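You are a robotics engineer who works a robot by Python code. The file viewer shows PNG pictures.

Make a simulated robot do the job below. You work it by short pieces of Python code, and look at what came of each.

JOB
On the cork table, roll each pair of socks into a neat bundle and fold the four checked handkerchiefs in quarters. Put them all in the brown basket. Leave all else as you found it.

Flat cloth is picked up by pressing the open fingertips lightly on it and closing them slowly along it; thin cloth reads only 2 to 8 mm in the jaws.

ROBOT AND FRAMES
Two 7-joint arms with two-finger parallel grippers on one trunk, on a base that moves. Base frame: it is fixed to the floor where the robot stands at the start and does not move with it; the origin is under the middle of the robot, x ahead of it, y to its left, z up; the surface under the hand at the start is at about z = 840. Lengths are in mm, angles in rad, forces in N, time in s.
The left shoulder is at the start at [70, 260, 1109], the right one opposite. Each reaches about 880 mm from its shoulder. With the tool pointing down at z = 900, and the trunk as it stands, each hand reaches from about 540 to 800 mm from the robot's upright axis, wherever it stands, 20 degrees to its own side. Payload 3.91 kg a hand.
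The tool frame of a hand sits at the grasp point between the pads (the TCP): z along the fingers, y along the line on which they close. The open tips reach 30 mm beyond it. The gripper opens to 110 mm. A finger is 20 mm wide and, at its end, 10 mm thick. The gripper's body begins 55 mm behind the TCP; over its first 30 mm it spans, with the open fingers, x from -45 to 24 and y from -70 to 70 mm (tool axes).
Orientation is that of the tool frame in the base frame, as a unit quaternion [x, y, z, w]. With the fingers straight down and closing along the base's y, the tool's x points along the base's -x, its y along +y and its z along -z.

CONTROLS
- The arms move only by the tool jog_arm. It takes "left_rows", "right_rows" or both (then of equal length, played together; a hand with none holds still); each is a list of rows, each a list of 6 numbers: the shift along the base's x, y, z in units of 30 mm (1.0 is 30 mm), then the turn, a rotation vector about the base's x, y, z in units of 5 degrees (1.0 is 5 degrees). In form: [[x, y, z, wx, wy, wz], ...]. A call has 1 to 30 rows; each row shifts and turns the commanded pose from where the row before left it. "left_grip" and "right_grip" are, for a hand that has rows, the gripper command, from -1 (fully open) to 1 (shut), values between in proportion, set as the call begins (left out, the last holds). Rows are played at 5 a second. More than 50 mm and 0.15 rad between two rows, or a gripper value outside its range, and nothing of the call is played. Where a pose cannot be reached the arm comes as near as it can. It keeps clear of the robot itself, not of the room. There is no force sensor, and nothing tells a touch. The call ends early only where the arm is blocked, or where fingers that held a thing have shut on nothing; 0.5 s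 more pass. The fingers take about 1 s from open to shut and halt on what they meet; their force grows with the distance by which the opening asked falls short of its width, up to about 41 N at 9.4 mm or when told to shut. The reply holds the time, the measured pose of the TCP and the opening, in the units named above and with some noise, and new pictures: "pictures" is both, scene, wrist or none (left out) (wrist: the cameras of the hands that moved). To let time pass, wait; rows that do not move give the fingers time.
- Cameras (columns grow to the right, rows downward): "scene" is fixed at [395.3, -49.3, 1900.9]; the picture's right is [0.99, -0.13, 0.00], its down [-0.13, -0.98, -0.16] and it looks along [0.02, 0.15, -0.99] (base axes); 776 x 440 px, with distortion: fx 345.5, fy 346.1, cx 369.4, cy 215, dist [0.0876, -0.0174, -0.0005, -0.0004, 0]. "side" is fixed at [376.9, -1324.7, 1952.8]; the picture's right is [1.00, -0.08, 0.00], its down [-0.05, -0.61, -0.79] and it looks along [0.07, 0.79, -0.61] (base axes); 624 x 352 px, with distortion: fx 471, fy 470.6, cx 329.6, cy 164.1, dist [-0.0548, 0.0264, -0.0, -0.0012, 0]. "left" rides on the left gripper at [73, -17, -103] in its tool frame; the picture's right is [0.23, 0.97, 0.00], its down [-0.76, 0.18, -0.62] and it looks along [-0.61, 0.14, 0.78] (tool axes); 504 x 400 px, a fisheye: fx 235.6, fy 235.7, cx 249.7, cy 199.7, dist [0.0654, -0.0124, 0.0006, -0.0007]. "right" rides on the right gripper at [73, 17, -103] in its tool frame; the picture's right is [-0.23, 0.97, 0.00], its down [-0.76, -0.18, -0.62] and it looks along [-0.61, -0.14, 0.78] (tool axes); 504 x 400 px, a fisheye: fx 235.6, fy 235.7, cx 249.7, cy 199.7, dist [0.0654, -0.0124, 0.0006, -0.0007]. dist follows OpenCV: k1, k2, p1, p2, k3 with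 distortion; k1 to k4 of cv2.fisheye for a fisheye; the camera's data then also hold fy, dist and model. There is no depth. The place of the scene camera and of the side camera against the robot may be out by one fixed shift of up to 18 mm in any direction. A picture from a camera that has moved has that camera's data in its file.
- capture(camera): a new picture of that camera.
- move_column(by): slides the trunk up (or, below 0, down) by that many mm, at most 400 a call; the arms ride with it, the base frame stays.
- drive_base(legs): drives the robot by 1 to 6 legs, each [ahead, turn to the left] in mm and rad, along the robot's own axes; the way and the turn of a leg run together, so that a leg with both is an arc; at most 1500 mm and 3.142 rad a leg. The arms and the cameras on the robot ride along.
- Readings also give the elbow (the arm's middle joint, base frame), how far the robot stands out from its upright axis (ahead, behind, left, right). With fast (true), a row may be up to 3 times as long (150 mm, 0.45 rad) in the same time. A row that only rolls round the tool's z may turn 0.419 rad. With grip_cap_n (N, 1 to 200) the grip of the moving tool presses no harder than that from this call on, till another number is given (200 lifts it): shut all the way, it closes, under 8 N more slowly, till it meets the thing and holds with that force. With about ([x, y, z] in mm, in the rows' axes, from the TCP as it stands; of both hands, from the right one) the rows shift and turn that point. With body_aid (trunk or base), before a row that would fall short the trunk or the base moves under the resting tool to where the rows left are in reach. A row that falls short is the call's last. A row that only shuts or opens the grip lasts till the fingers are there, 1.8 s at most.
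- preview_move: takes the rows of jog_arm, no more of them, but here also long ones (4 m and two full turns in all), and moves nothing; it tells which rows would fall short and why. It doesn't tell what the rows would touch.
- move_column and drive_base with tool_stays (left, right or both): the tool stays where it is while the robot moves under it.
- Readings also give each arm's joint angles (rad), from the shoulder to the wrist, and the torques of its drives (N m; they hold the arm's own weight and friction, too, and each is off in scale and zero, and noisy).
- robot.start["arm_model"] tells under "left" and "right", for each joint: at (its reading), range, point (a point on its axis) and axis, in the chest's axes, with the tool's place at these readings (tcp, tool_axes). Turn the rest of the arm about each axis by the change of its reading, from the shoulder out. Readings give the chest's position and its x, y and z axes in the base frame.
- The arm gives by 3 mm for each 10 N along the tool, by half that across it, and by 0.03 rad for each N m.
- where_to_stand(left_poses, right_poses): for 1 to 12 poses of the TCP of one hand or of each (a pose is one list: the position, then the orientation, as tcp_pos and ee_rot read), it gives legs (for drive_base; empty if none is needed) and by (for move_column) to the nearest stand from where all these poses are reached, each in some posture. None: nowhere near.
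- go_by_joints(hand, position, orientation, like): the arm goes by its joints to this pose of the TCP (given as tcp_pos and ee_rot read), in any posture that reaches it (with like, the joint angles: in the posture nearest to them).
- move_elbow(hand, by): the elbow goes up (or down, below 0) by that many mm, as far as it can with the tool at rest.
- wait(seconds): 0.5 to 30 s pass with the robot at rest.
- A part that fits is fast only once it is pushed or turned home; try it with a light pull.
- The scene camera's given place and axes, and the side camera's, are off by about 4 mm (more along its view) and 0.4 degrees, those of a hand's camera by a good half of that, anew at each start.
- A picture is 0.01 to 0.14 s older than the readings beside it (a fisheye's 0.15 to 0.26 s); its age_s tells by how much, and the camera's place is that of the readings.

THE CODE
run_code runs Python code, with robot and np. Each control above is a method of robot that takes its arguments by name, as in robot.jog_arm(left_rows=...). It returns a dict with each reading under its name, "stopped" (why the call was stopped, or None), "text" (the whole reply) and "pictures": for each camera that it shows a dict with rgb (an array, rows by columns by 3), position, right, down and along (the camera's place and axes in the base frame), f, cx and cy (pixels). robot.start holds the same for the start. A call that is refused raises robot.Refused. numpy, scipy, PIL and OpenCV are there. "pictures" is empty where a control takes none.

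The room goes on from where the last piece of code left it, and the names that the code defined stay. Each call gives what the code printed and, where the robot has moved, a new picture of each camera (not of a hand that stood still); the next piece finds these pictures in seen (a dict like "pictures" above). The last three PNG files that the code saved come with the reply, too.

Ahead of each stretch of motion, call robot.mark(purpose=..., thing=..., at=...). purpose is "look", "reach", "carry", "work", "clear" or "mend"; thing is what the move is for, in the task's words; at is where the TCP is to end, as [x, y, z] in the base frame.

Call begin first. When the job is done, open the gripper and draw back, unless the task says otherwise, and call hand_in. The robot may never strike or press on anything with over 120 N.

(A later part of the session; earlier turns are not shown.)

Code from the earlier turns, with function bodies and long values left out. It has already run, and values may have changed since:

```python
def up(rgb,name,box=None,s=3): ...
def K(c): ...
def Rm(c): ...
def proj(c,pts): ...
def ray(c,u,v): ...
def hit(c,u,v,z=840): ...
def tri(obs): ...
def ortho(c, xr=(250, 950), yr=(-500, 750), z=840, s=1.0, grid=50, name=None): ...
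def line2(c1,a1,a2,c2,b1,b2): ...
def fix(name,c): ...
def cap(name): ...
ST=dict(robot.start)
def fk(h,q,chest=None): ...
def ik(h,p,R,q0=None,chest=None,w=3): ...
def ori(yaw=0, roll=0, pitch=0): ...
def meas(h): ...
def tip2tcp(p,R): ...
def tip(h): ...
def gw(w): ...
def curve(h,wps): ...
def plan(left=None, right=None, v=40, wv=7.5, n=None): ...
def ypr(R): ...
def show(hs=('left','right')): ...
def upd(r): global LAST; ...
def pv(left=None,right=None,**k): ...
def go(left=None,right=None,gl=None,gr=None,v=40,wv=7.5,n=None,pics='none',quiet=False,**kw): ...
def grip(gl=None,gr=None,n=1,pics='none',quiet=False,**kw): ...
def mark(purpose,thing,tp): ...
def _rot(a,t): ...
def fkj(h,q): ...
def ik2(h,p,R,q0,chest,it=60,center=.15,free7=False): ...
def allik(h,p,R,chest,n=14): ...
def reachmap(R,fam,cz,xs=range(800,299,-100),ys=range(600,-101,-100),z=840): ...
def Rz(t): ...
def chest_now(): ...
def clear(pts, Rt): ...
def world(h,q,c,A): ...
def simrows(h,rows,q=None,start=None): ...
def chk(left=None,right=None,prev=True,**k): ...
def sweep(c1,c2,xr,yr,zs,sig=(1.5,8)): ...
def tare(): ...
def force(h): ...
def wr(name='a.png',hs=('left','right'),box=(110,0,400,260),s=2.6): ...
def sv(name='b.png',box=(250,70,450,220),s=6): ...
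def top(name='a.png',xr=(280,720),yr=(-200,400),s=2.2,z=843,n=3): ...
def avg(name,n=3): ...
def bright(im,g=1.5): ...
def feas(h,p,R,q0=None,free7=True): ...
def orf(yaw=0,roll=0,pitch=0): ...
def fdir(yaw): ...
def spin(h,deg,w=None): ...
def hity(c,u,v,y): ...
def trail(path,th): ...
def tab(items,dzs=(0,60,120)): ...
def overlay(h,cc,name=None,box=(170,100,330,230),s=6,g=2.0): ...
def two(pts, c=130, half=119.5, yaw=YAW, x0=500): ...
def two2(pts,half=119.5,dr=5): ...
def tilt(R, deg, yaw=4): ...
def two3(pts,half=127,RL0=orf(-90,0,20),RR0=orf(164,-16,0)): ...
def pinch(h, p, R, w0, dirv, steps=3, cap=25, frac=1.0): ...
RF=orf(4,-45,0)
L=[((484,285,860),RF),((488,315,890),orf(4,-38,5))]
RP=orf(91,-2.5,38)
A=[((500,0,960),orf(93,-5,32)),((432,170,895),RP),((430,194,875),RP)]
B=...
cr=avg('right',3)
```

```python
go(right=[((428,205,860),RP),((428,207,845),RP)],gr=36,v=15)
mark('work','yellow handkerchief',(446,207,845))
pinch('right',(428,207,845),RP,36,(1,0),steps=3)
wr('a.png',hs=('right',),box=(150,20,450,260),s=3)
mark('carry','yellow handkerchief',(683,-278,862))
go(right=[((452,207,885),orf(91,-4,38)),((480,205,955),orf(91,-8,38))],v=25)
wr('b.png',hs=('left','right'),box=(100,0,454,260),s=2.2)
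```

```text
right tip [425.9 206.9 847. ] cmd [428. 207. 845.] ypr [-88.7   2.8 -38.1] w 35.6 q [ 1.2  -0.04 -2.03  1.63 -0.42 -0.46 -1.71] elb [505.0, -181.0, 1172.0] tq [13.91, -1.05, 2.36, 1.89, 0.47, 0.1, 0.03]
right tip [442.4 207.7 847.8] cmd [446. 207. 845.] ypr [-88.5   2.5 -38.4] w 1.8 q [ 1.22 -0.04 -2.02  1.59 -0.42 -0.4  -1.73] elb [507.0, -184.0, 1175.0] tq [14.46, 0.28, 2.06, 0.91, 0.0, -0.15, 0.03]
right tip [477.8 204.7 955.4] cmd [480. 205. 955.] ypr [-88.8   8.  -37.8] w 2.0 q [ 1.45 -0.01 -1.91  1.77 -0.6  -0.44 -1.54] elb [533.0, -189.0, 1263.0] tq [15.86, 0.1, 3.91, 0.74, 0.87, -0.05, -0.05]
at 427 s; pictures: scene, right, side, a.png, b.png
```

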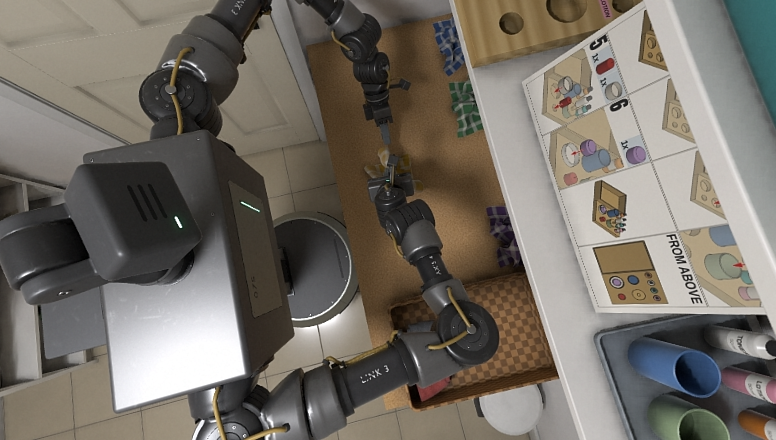

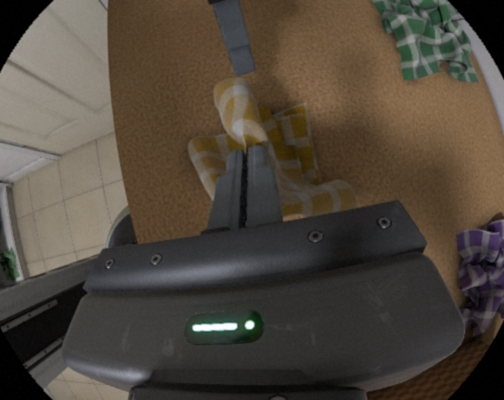

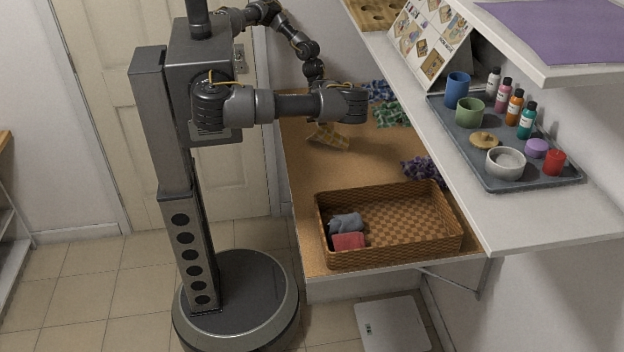

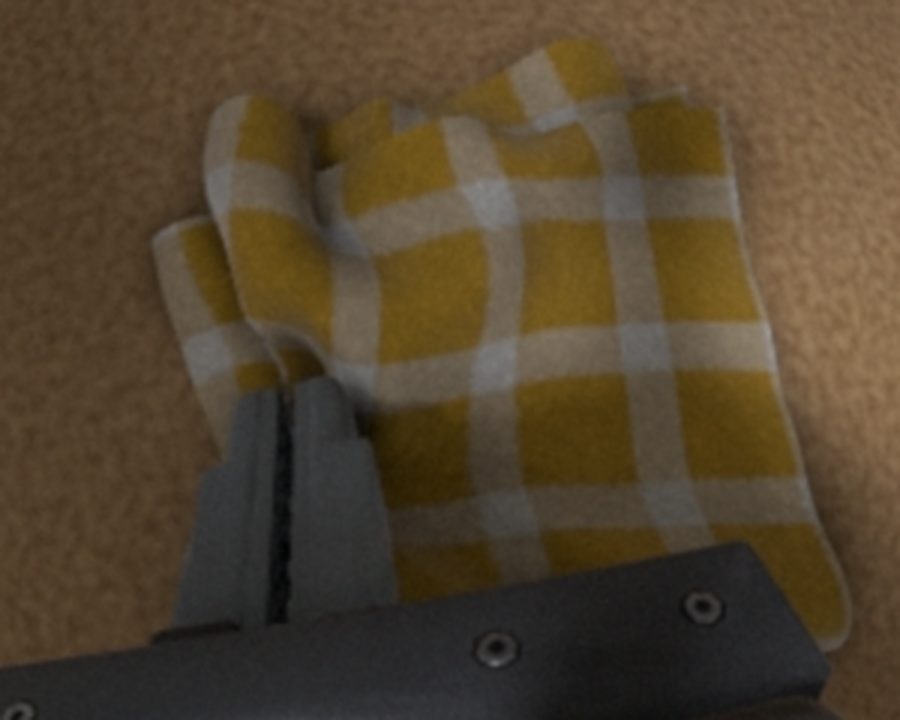

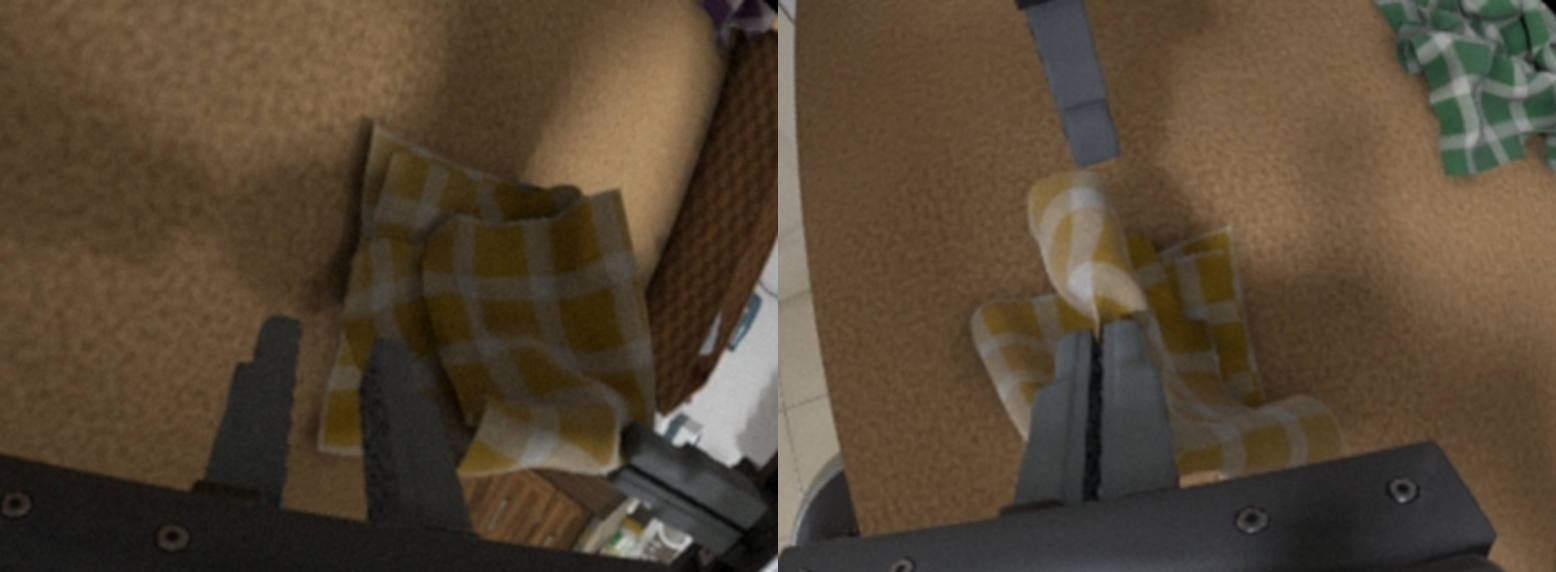

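```python
mark('mend','yellow handkerchief',(440,207,853))
go(right=[((450,207,885),orf(91,-6,38)),((440,207,855),orf(91,-10,38))],v=22,quiet=True)
grip(gr=40,quiet=True)
cr=avg('right',3);ortho(cr,(380,590),(100,320),848,4,grid=20,name='a.png');wr('b.png',hs=('left','right'),box=(100,0,454,260),s=2.2)
c0=np.array(ST['chest position'])
tab([('right',(430,y,846),orf(91,0,pi)) for y in(195,) for pi in(0,10,15,20,25)]+[('right',(490,150,846),orf(yw,ro,pi)) for yw,ro,pi in[(5,3,0),(5,3,15),(12,6,25),(12,6,35),(20,6,35)]],dzs=(0,60,120))
```

```text
r (430, 195, 846) [91.  0. -0.]      -       |      -       |      -      
r (430, 195, 846) [91.  0. 10.] 0.07/114/419 | 0.08/143/419 | 0.08/161/419
r (430, 195, 846) [91.  0. 15.] 0.15/110/431 | 0.16/140/431 | 0.16/167/431
r (430, 195, 846) [91.  0. 20.] 0.22/113/444 | 0.24/143/444 | 0.23/174/444
r (430, 195, 846) [91.  0. 25.] 0.30/122/458 | 0.31/150/458 | 0.29/177/458
r (490, 150, 846) [ 5.  3. -0.] 0.09/ 98/469 | 0.08/117/469 | 0.05/114/469
r (490, 150, 846) [ 5.  3. 15.] 0.08/105/469 | 0.13/139/469 | 0.19/172/469
r (490, 150, 846) [12.  6. 25.] 0.15/112/479 | 0.28/196/479 | 0.31/211/479
r (490, 150, 846) [12.  6. 35.] 0.13/143/480 | 0.34/215/480 | 0.32/211/480
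r (490, 150, 846) [20.  6. 35.] 0.29/197/489 | 0.38/203/489 | 0.37/209/489
at 430 s; pictures: scene, right, side, a.png, b.png
```

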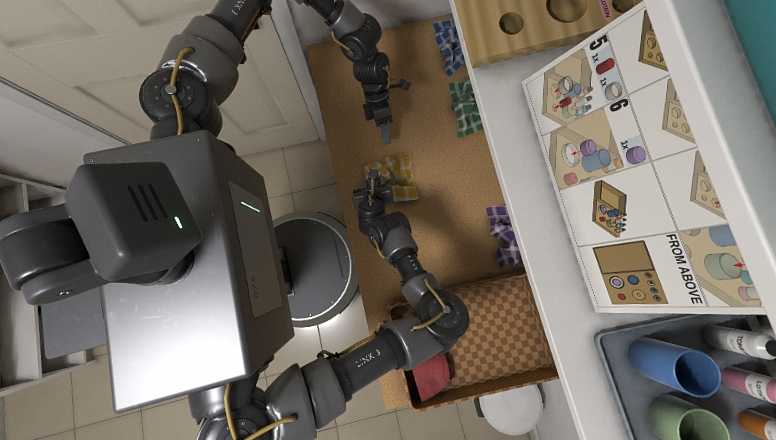

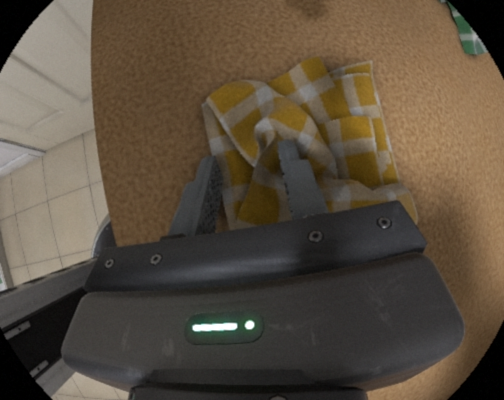

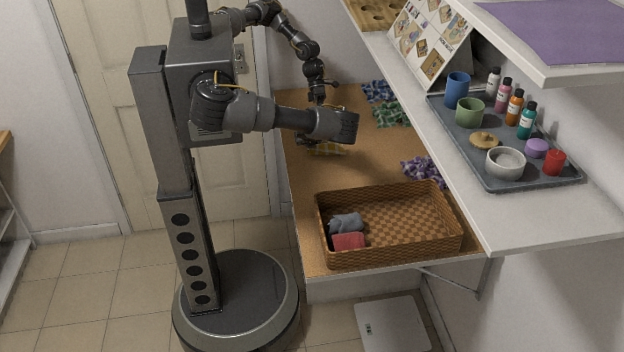

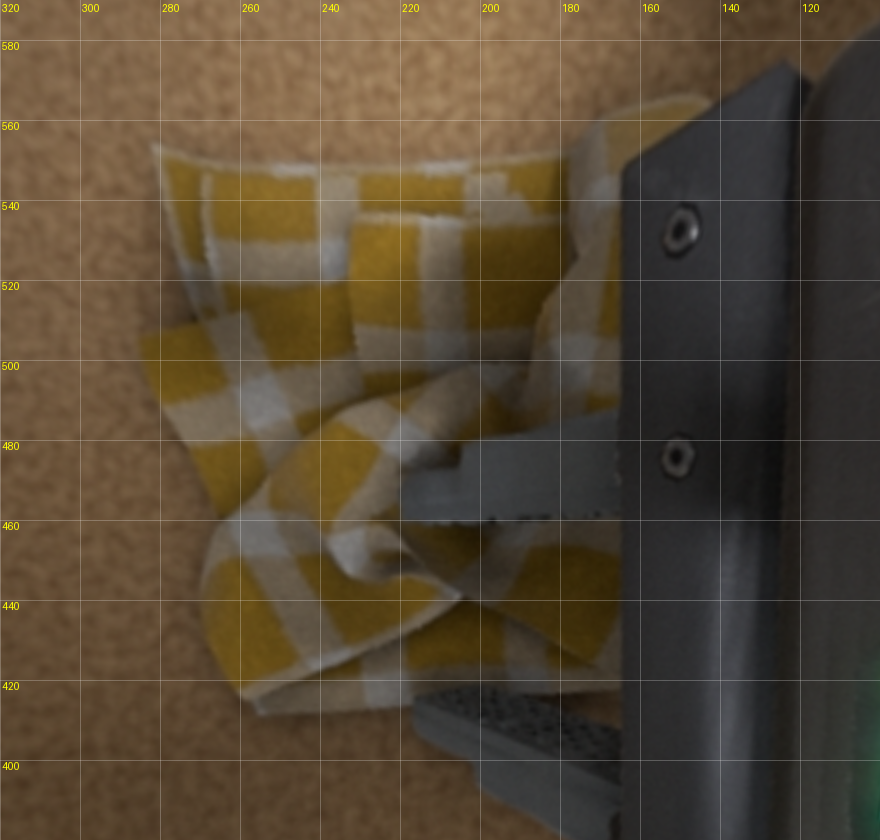

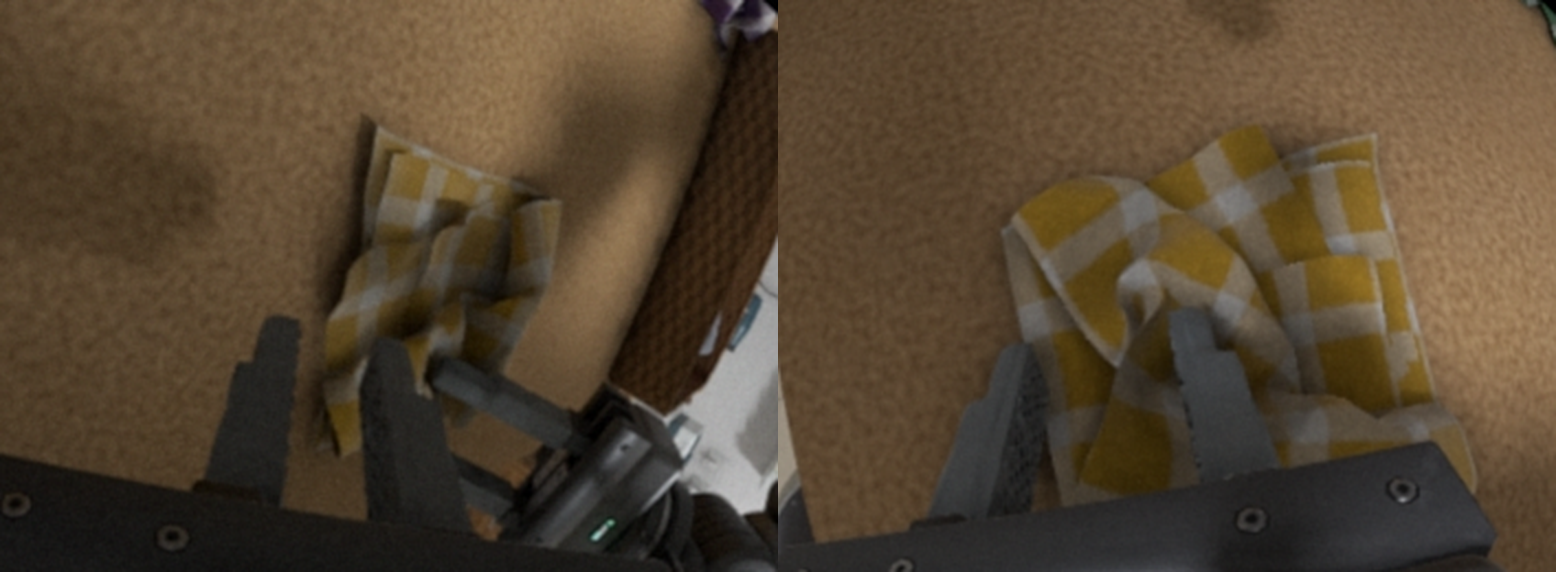

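```python
Rr=[((438,190,895),orf(91,-8,38)),((470,40,960),orf(80,-4,30))]
if chk(right=Rr,v=35):
    go(right=Rr,v=35)
    top('a.png',xr=(380,620),yr=(90,330),s=3.8,n=6);wr('b.png',hs=('left','right'),box=(150,0,404,220),s=3)
```

```text
sim right 8 rows err 0 margin 0.34 shelf 56 wall 485 q [ 1.51  0.29 -1.93  2.18 -0.81 -0.56 -1.21] elb [ 541. -303. 1287.]
right tip [468.1  40.  960.5] cmd [470.  40. 960.] ypr [-99.7   4.  -30.2] w 39.9 q [ 1.55  0.28 -1.98  2.18 -0.76 -0.56 -1.21] elb [542.0, -300.0, 1298.0] tq [15.5, 1.17, 2.84, 0.87, 0.37, 0.06, 0.02]
at 432 s; pictures: scene, right, side, a.png, b.png
```

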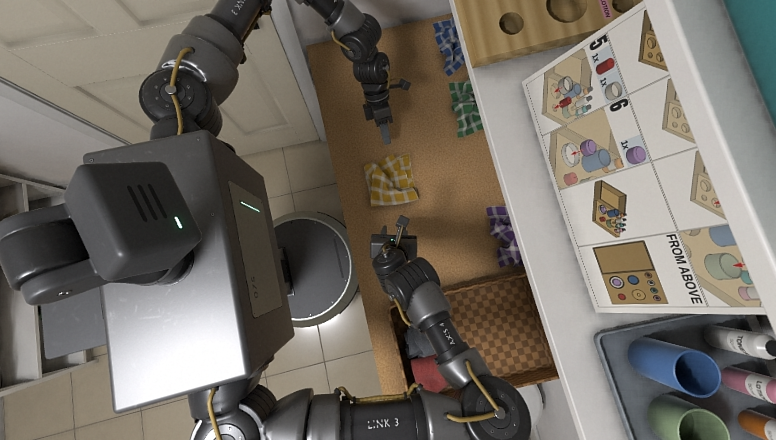

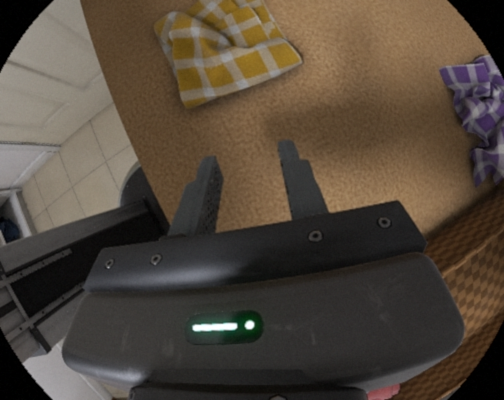

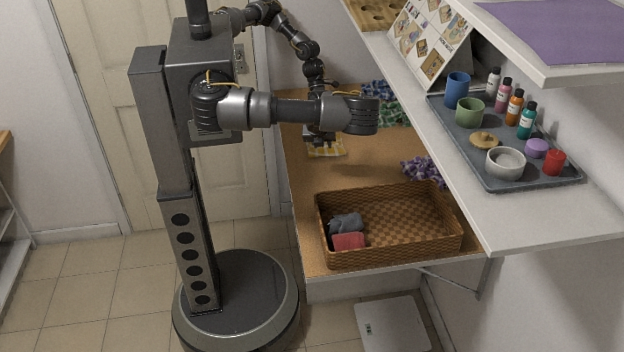

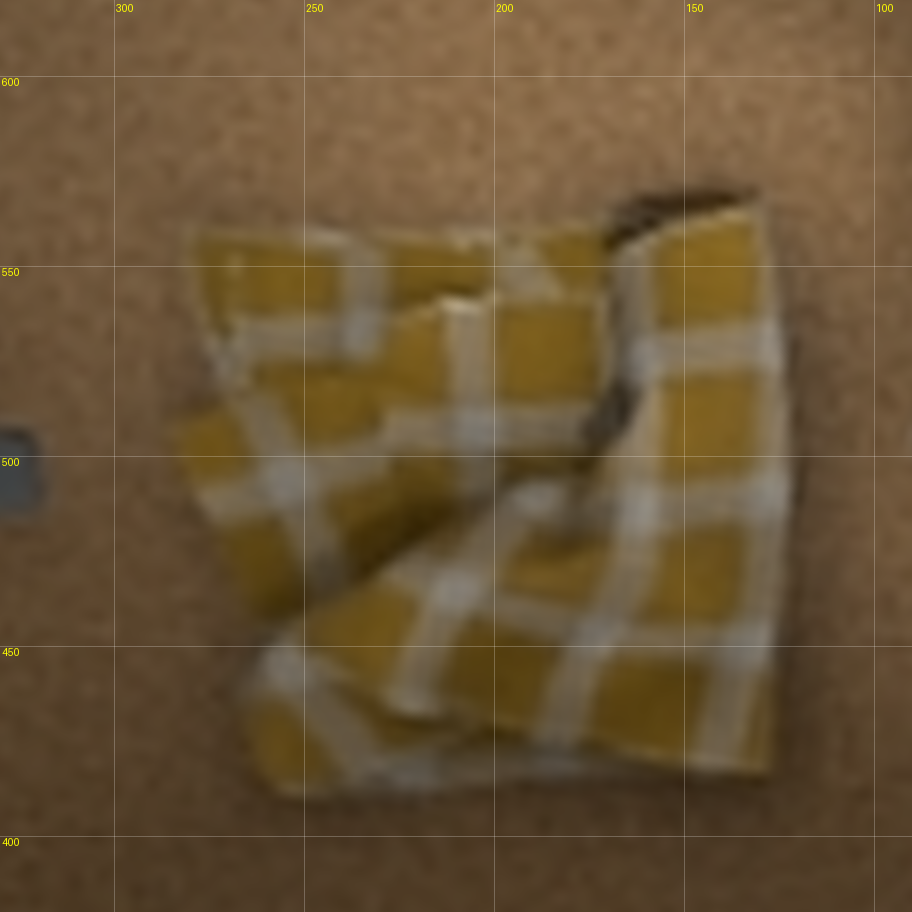

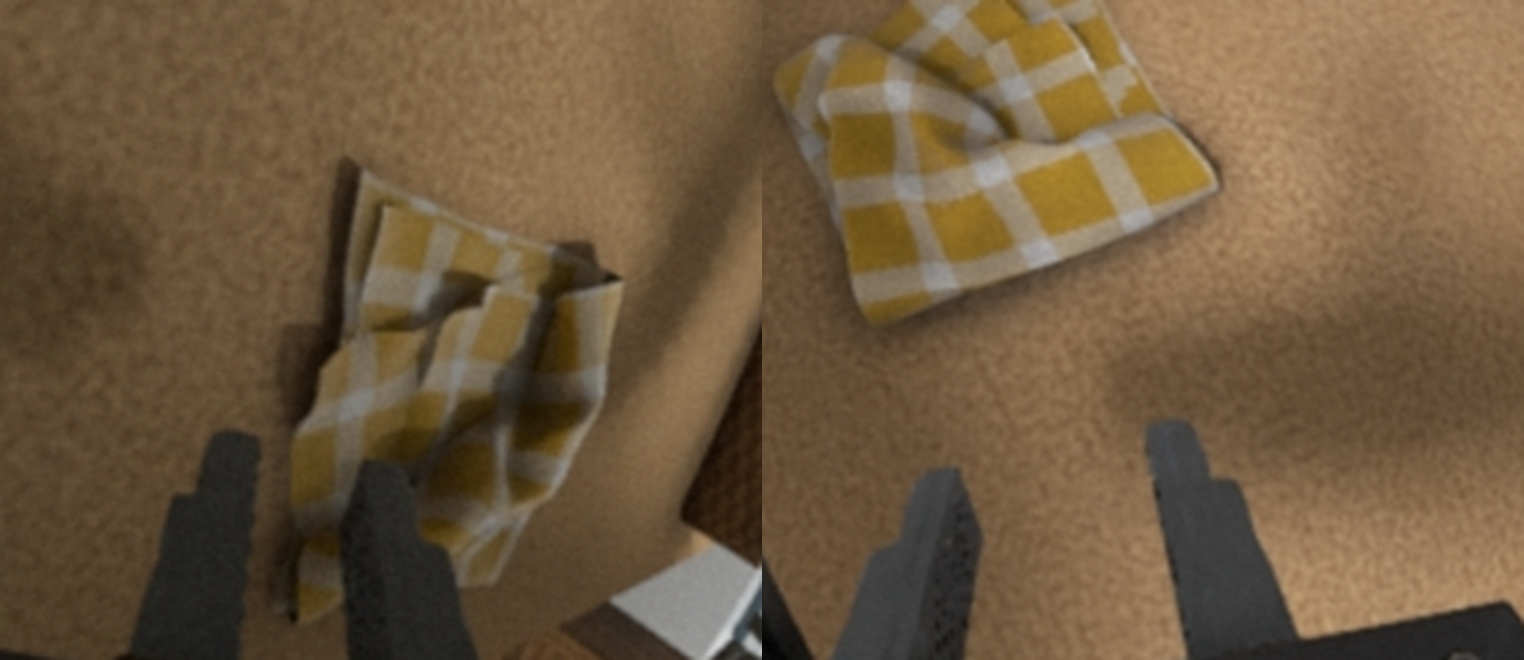

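```python
RP=orf(8,4,27)
Rr=[((482,95,920),orf(40,2,28)),((492,132,875),RP)]
if chk(right=Rr+[((496,134,846),RP),((494,151,846),RP)],v=30,wv=9):
    mark('reach','yellow handkerchief',(496,134,846))
    go(right=Rr,gr=36,v=30,wv=9)
    cr=avg('right',3);ortho(cr,(400,600),(90,310),848,4,grid=20,name='a.png')
```

```text
sim right 12 rows err 0 margin 0.05 shelf 54 wall 472 q [ 1.3  -0.35 -2.04  1.45 -1.22 -0.69  0.26] elb [ 475.  -71. 1212.]
right tip [490.5 130.9 875.3] cmd [492. 132. 875.] ypr [-171.8   -3.7  -27.1] w 35.8 q [ 1.36 -0.32 -2.    1.6  -1.32 -0.68  0.38] elb [488.0, -82.0, 1232.0] tq [14.31, -0.99, 2.44, 1.21, -0.48, -0.23, -0.06]
at 434 s; pictures: scene, right, side, a.png
```

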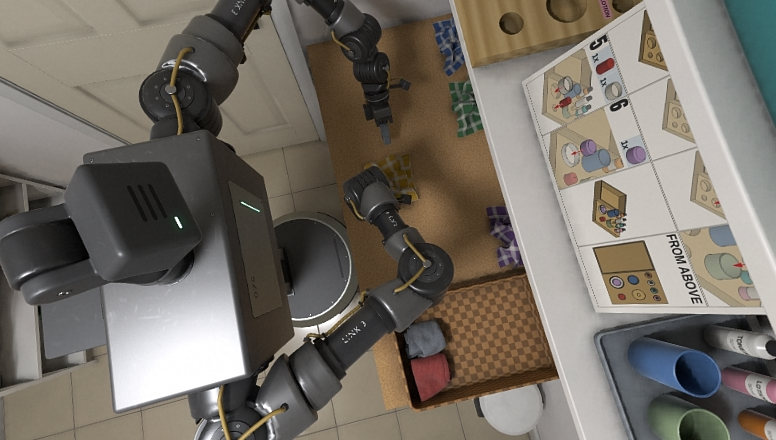

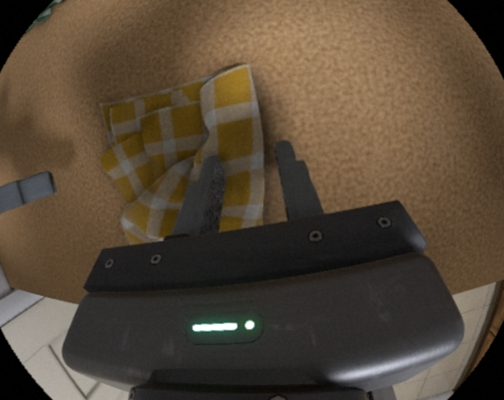

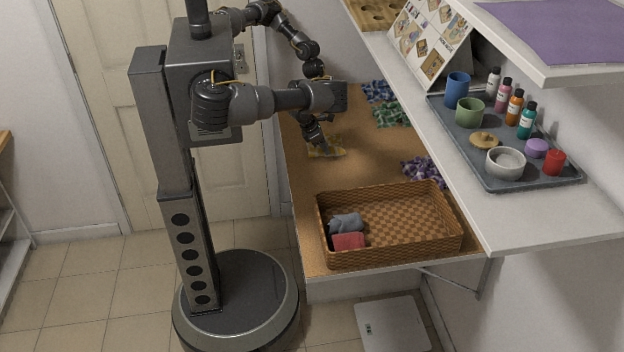

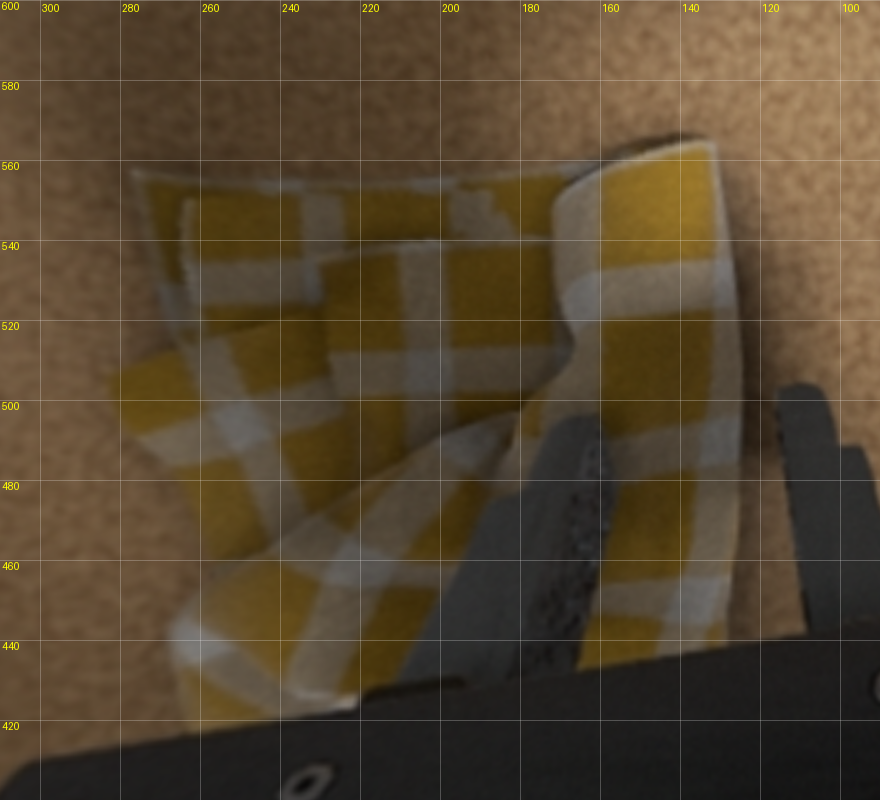

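```python
import inspect
show()
```

```text
left tip [487.8 315.4 889.5] cmd [488. 315. 890.] ypr [-175.9   38.1   -5. ] w 20.3 q [ 1.36  1.05 -2.02  1.8  -0.5   0.23 -0.87] elb [280.0, 591.0, 1263.0] tq [16.37, 2.85, 7.62, 2.26, 1.05, 0.39, 0.01]
right tip [490.5 130.9 875.3] cmd [492. 132. 875.] ypr [-171.8   -3.7  -27.1] w 35.8 q [ 1.36 -0.32 -2.    1.6  -1.32 -0.68  0.38] elb [488.0, -82.0, 1232.0] tq [14.31, -0.99, 2.44, 1.21, -0.48, -0.23, -0.06]
at 434 s; pictures: none, as the robot has not moved
```

```python
top('a.png',(300,950),(-480,760),1.0)
top('b.png',(350,650),(50,380),3)
wr('c.png',('right',),(0,0,504,400),2)
```

```text
at 434 s; pictures: a.png, b.png, c.png
```

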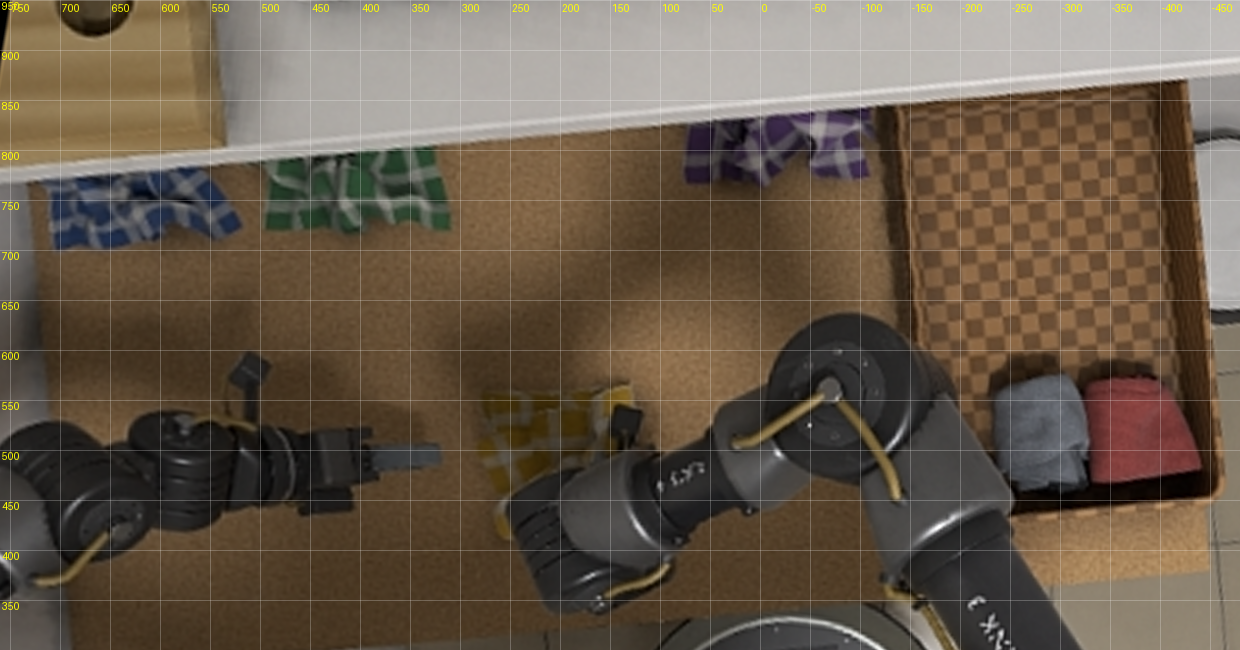

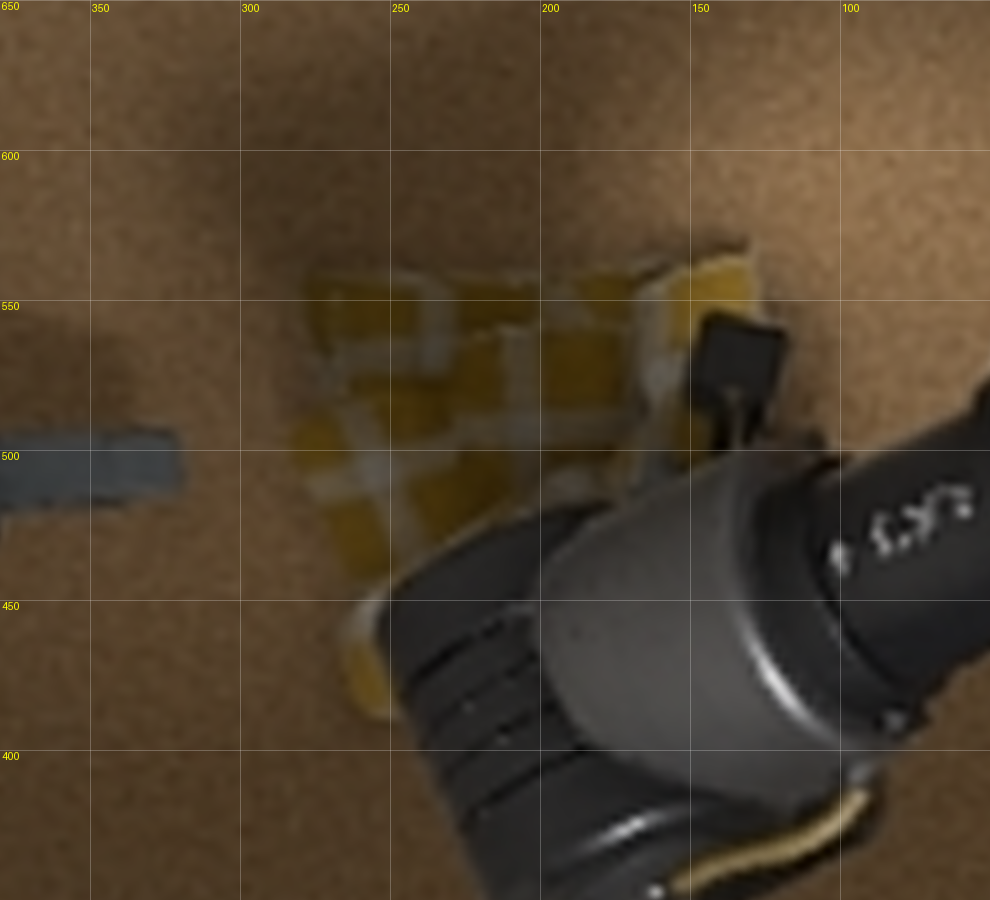

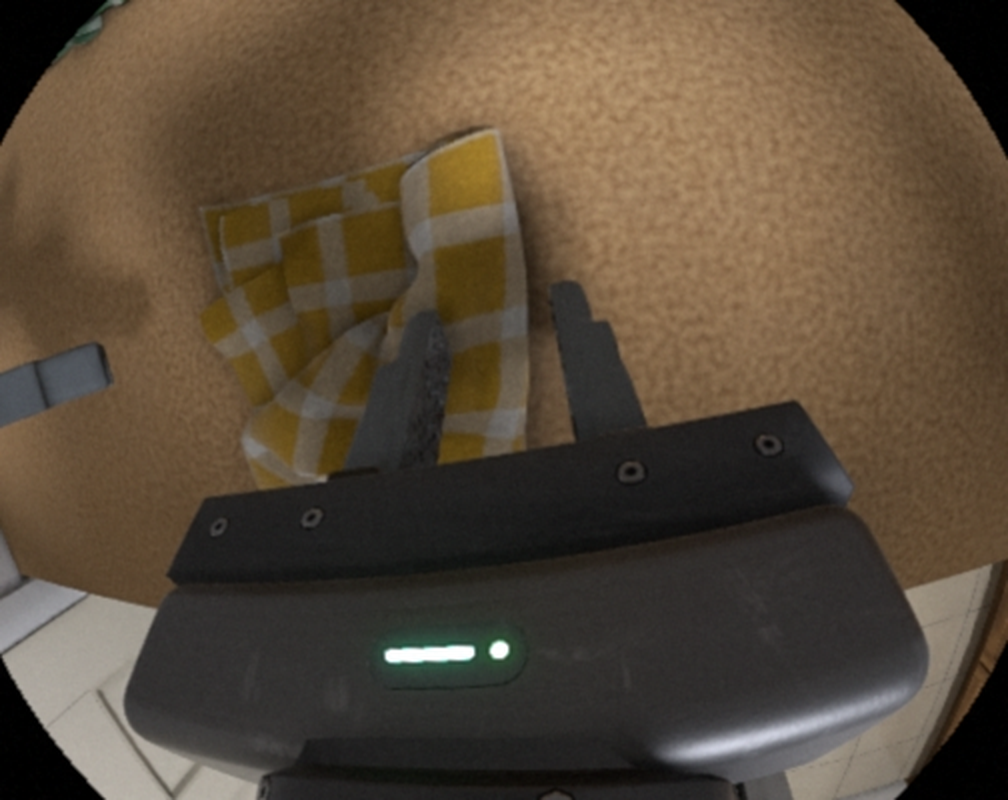

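```python
p=(496,136,845)
print(chk(right=[(p,RP)],v=15))
mark('reach','yellow checked handkerchief',p)
go(right=[(p,RP)],v=15)
wr('a.png',('right',),(60,30,400,260),3)
```

```text
sim right 4 rows err 0 margin 0.09 shelf 98 wall 487 q [ 1.3  -0.32 -2.04  1.5  -1.22 -0.71  0.27] elb [ 482.  -84. 1211.]
True
right tip [494.7 136.1 845.7] cmd [496. 136. 845.] ypr [-171.7   -3.7  -27.1] w 35.8 q [ 1.3  -0.32 -2.05  1.51 -1.23 -0.7   0.28] elb [481.0, -82.0, 1213.0] tq [14.02, -0.78, 2.3, 1.15, -0.43, -0.26, 0.09]
at 436 s; pictures: scene, right, side, a.png
```

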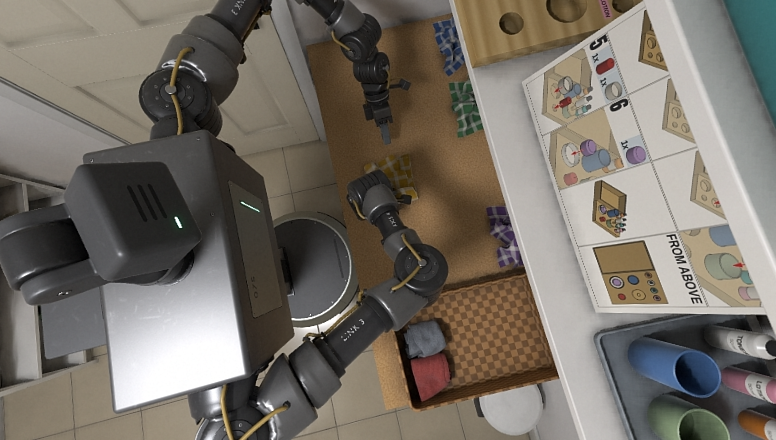

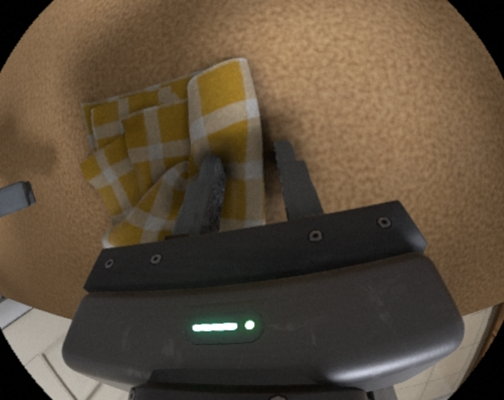

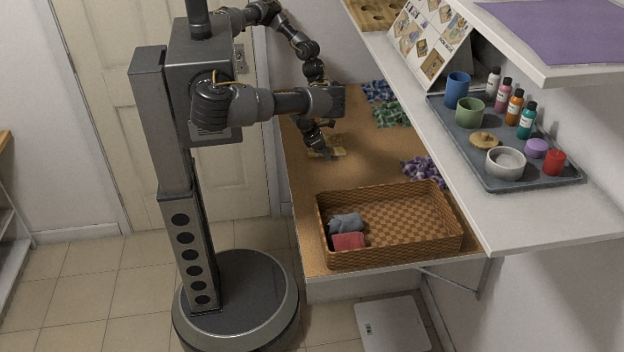

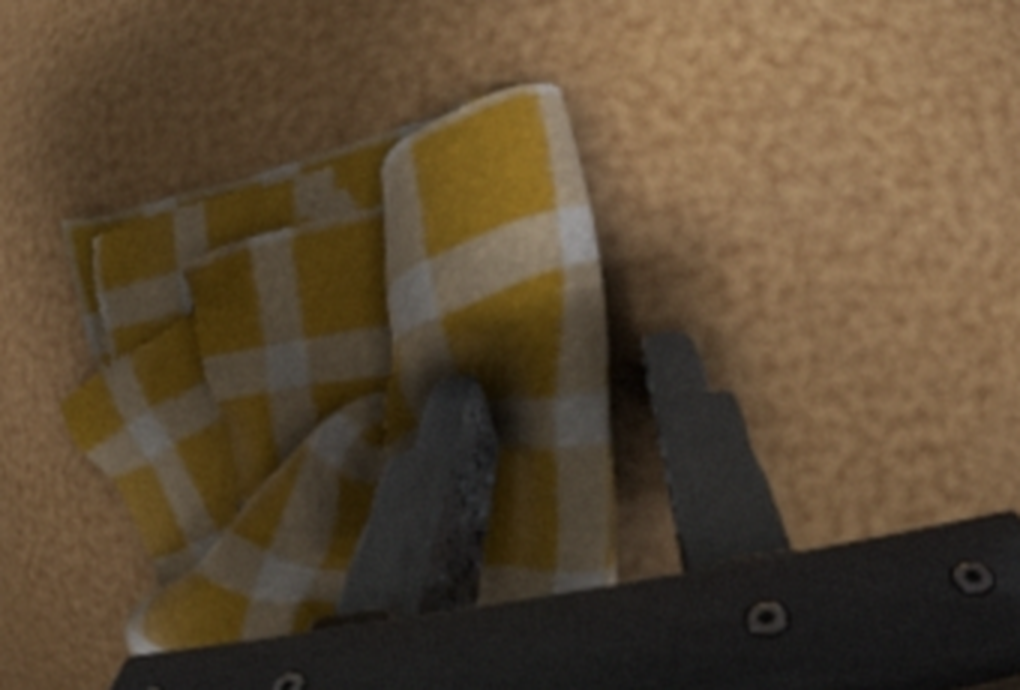

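```python
q=pinch('right',(496,136,845),RP,36,(-0.14,0.99),frac=0.6)
print(q)
wr('a.png',('right',),(60,30,400,260),3)
W=[((495,152,880),orf(10,5,28)),((500,160,940),orf(10,5,30)),((510,150,1010),orf(10,4,32))]
print(chk(right=W,v=22))
```

```text
right tip [493.  146.2 846.3] cmd [494.5 146.7 845. ] ypr [-171.7   -3.7  -27.3] w 3.8 q [ 1.3  -0.35 -2.04  1.47 -1.23 -0.7   0.27] elb [476.0, -73.0, 1212.0] tq [13.64, -2.0, 2.39, 0.3, -0.24, -0.02, -0.07]
[494.488 146.692 845.   ]
 sim right 9 rows err 0 margin 0.03 shelf 94 wall 467 q [ 1.7  -0.36 -1.89  1.77 -1.41 -0.47  0.55] elb [ 487.  -65. 1356.]
True
at 438 s; pictures: scene, right, side, a.png
```

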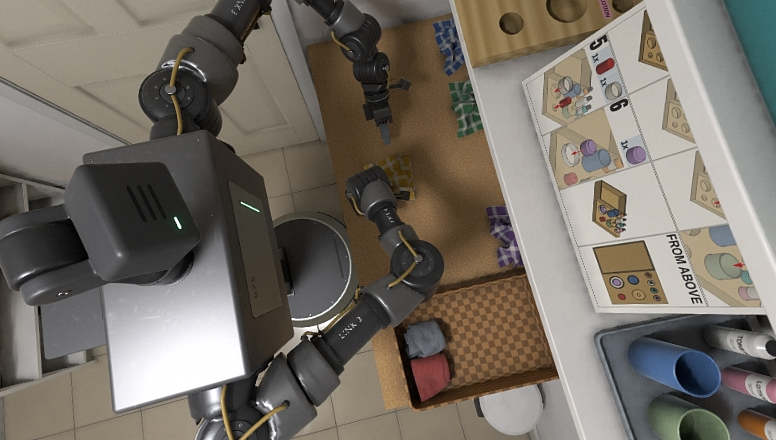

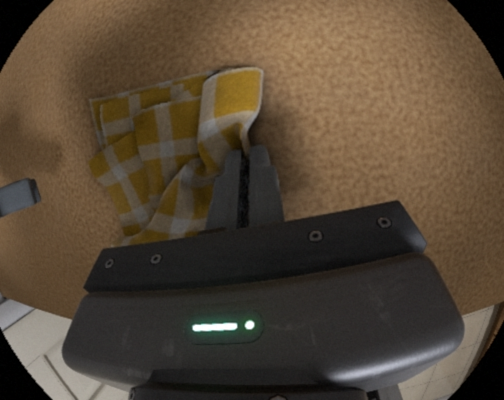

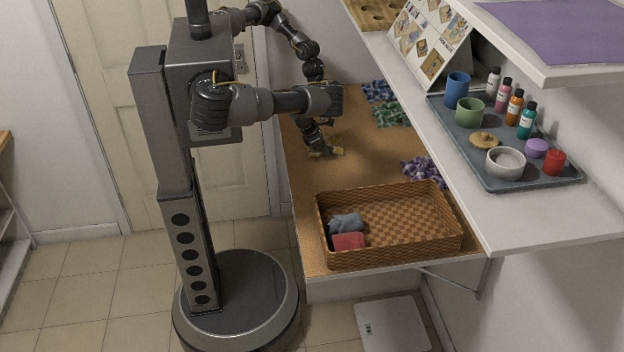

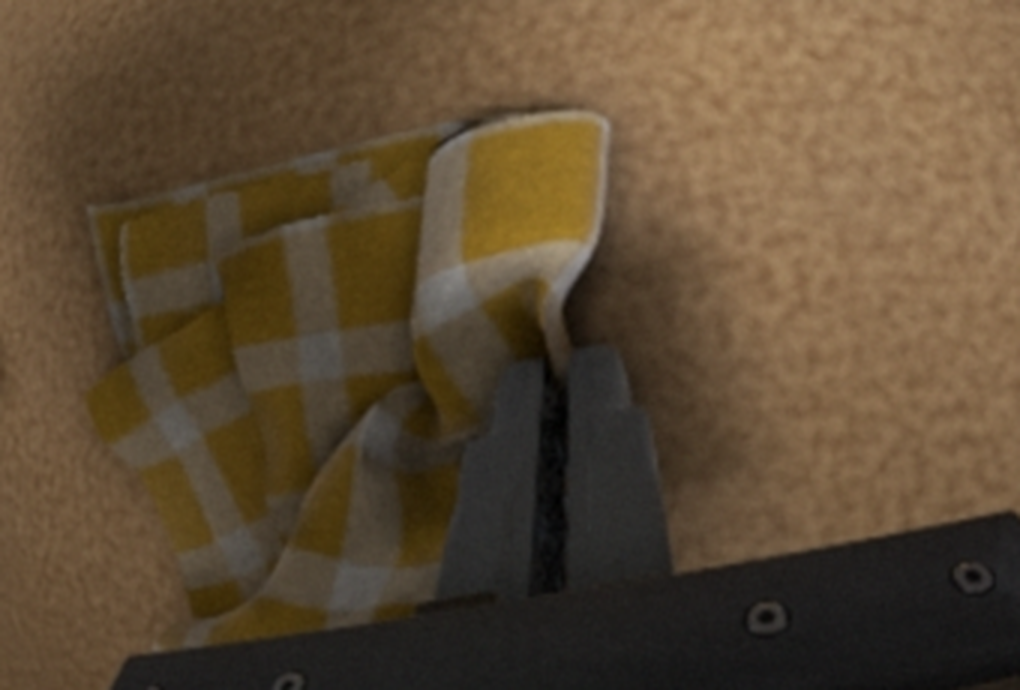

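```python
W=[((496,152,880),orf(12,6,28)),((502,158,940),orf(13,6,30)),((515,148,1015),orf(12,5,32))]
print(chk(right=W,v=22))
mark('carry','yellow checked handkerchief',W[-1][0])
go(right=W,v=22)
wr('a.png',('left','right'),(60,0,440,300),2)
sv('b.png',(270,80,400,200),7)
```

```text
sim right 9 rows err 0 margin 0.07 shelf 87 wall 473 q [ 1.71 -0.32 -1.87  1.8  -1.38 -0.49  0.5 ] elb [ 495.  -78. 1358.]
True
right tip [ 513.4  147.3 1015.6] cmd [ 515.  148. 1015.] ypr [-167.8   -4.7  -31.9] w 2.8 q [ 1.78 -0.35 -1.94  1.82 -1.29 -0.44  0.53] elb [487.0, -70.0, 1381.0] tq [14.94, 3.17, 2.84, -1.83, -0.73, -0.23, 0.01]
at 442 s; pictures: scene, right, side, a.png, b.png
```

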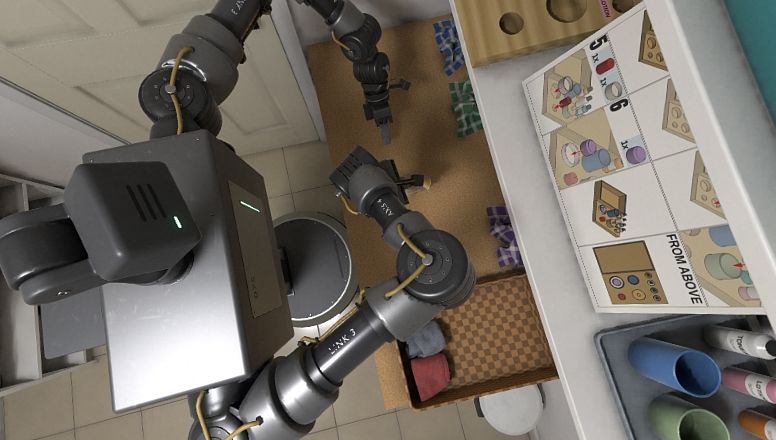

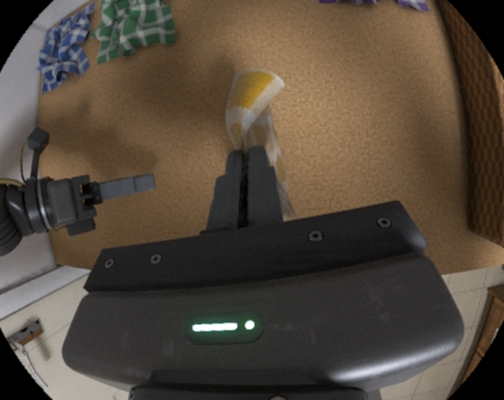

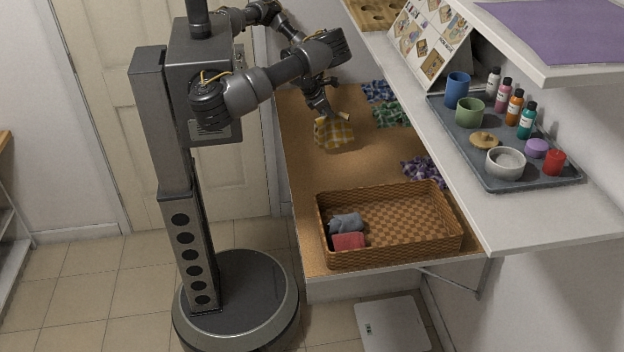

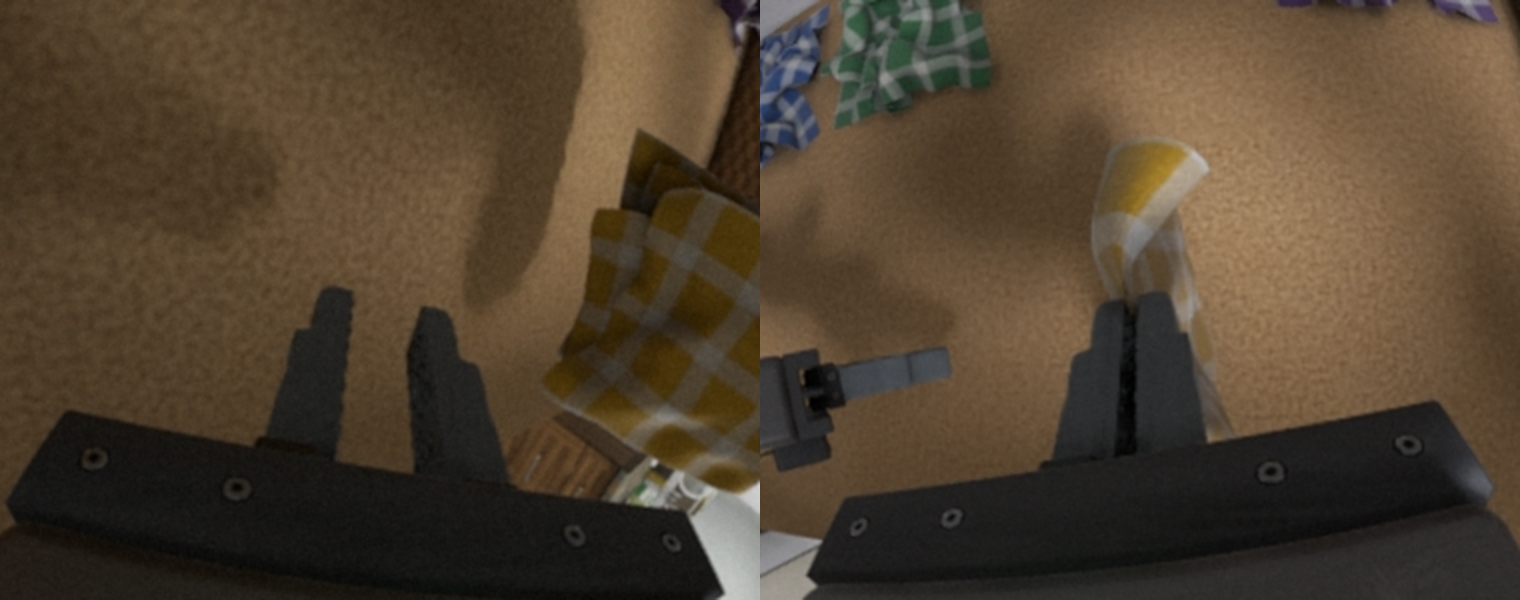

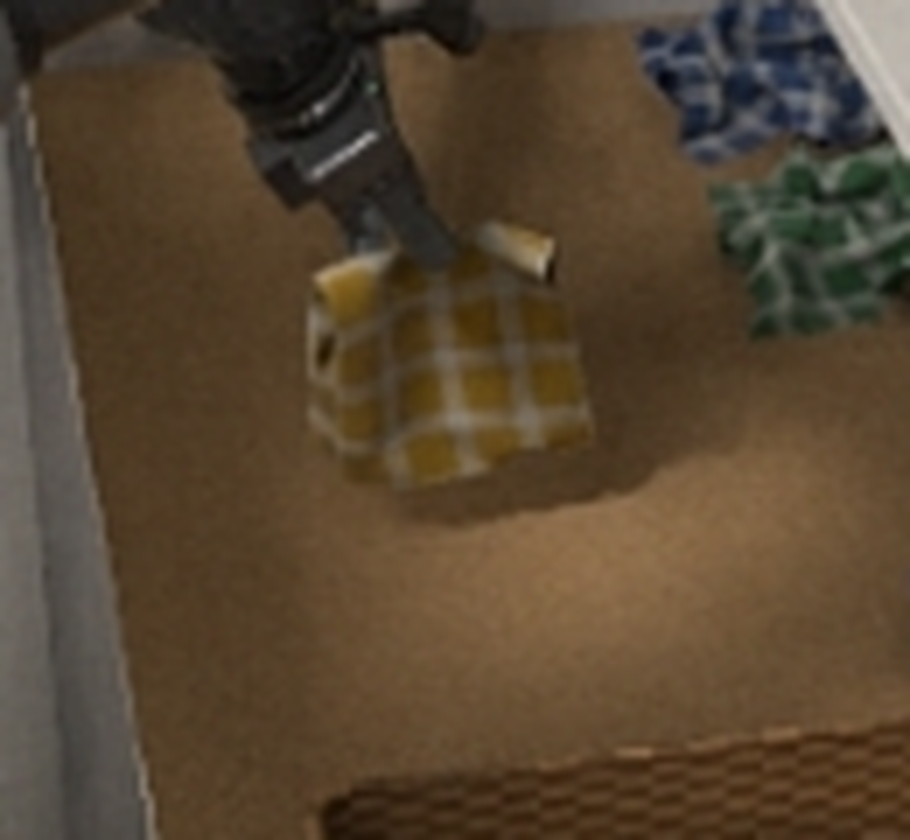

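```python
c=avg('left',4)
im=c['rgb'] if isinstance(c,dict) else c
im=np.clip((im/255.)**0.65*255*1.15,0,255).astype(np.uint8)
up(im,'a.png',(300,20,504,300),4)
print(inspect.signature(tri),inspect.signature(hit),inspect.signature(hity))
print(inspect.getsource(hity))
```

```text
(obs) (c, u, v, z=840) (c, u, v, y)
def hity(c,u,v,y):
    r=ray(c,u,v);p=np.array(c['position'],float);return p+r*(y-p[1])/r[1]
at 443 s; pictures: a.png
```

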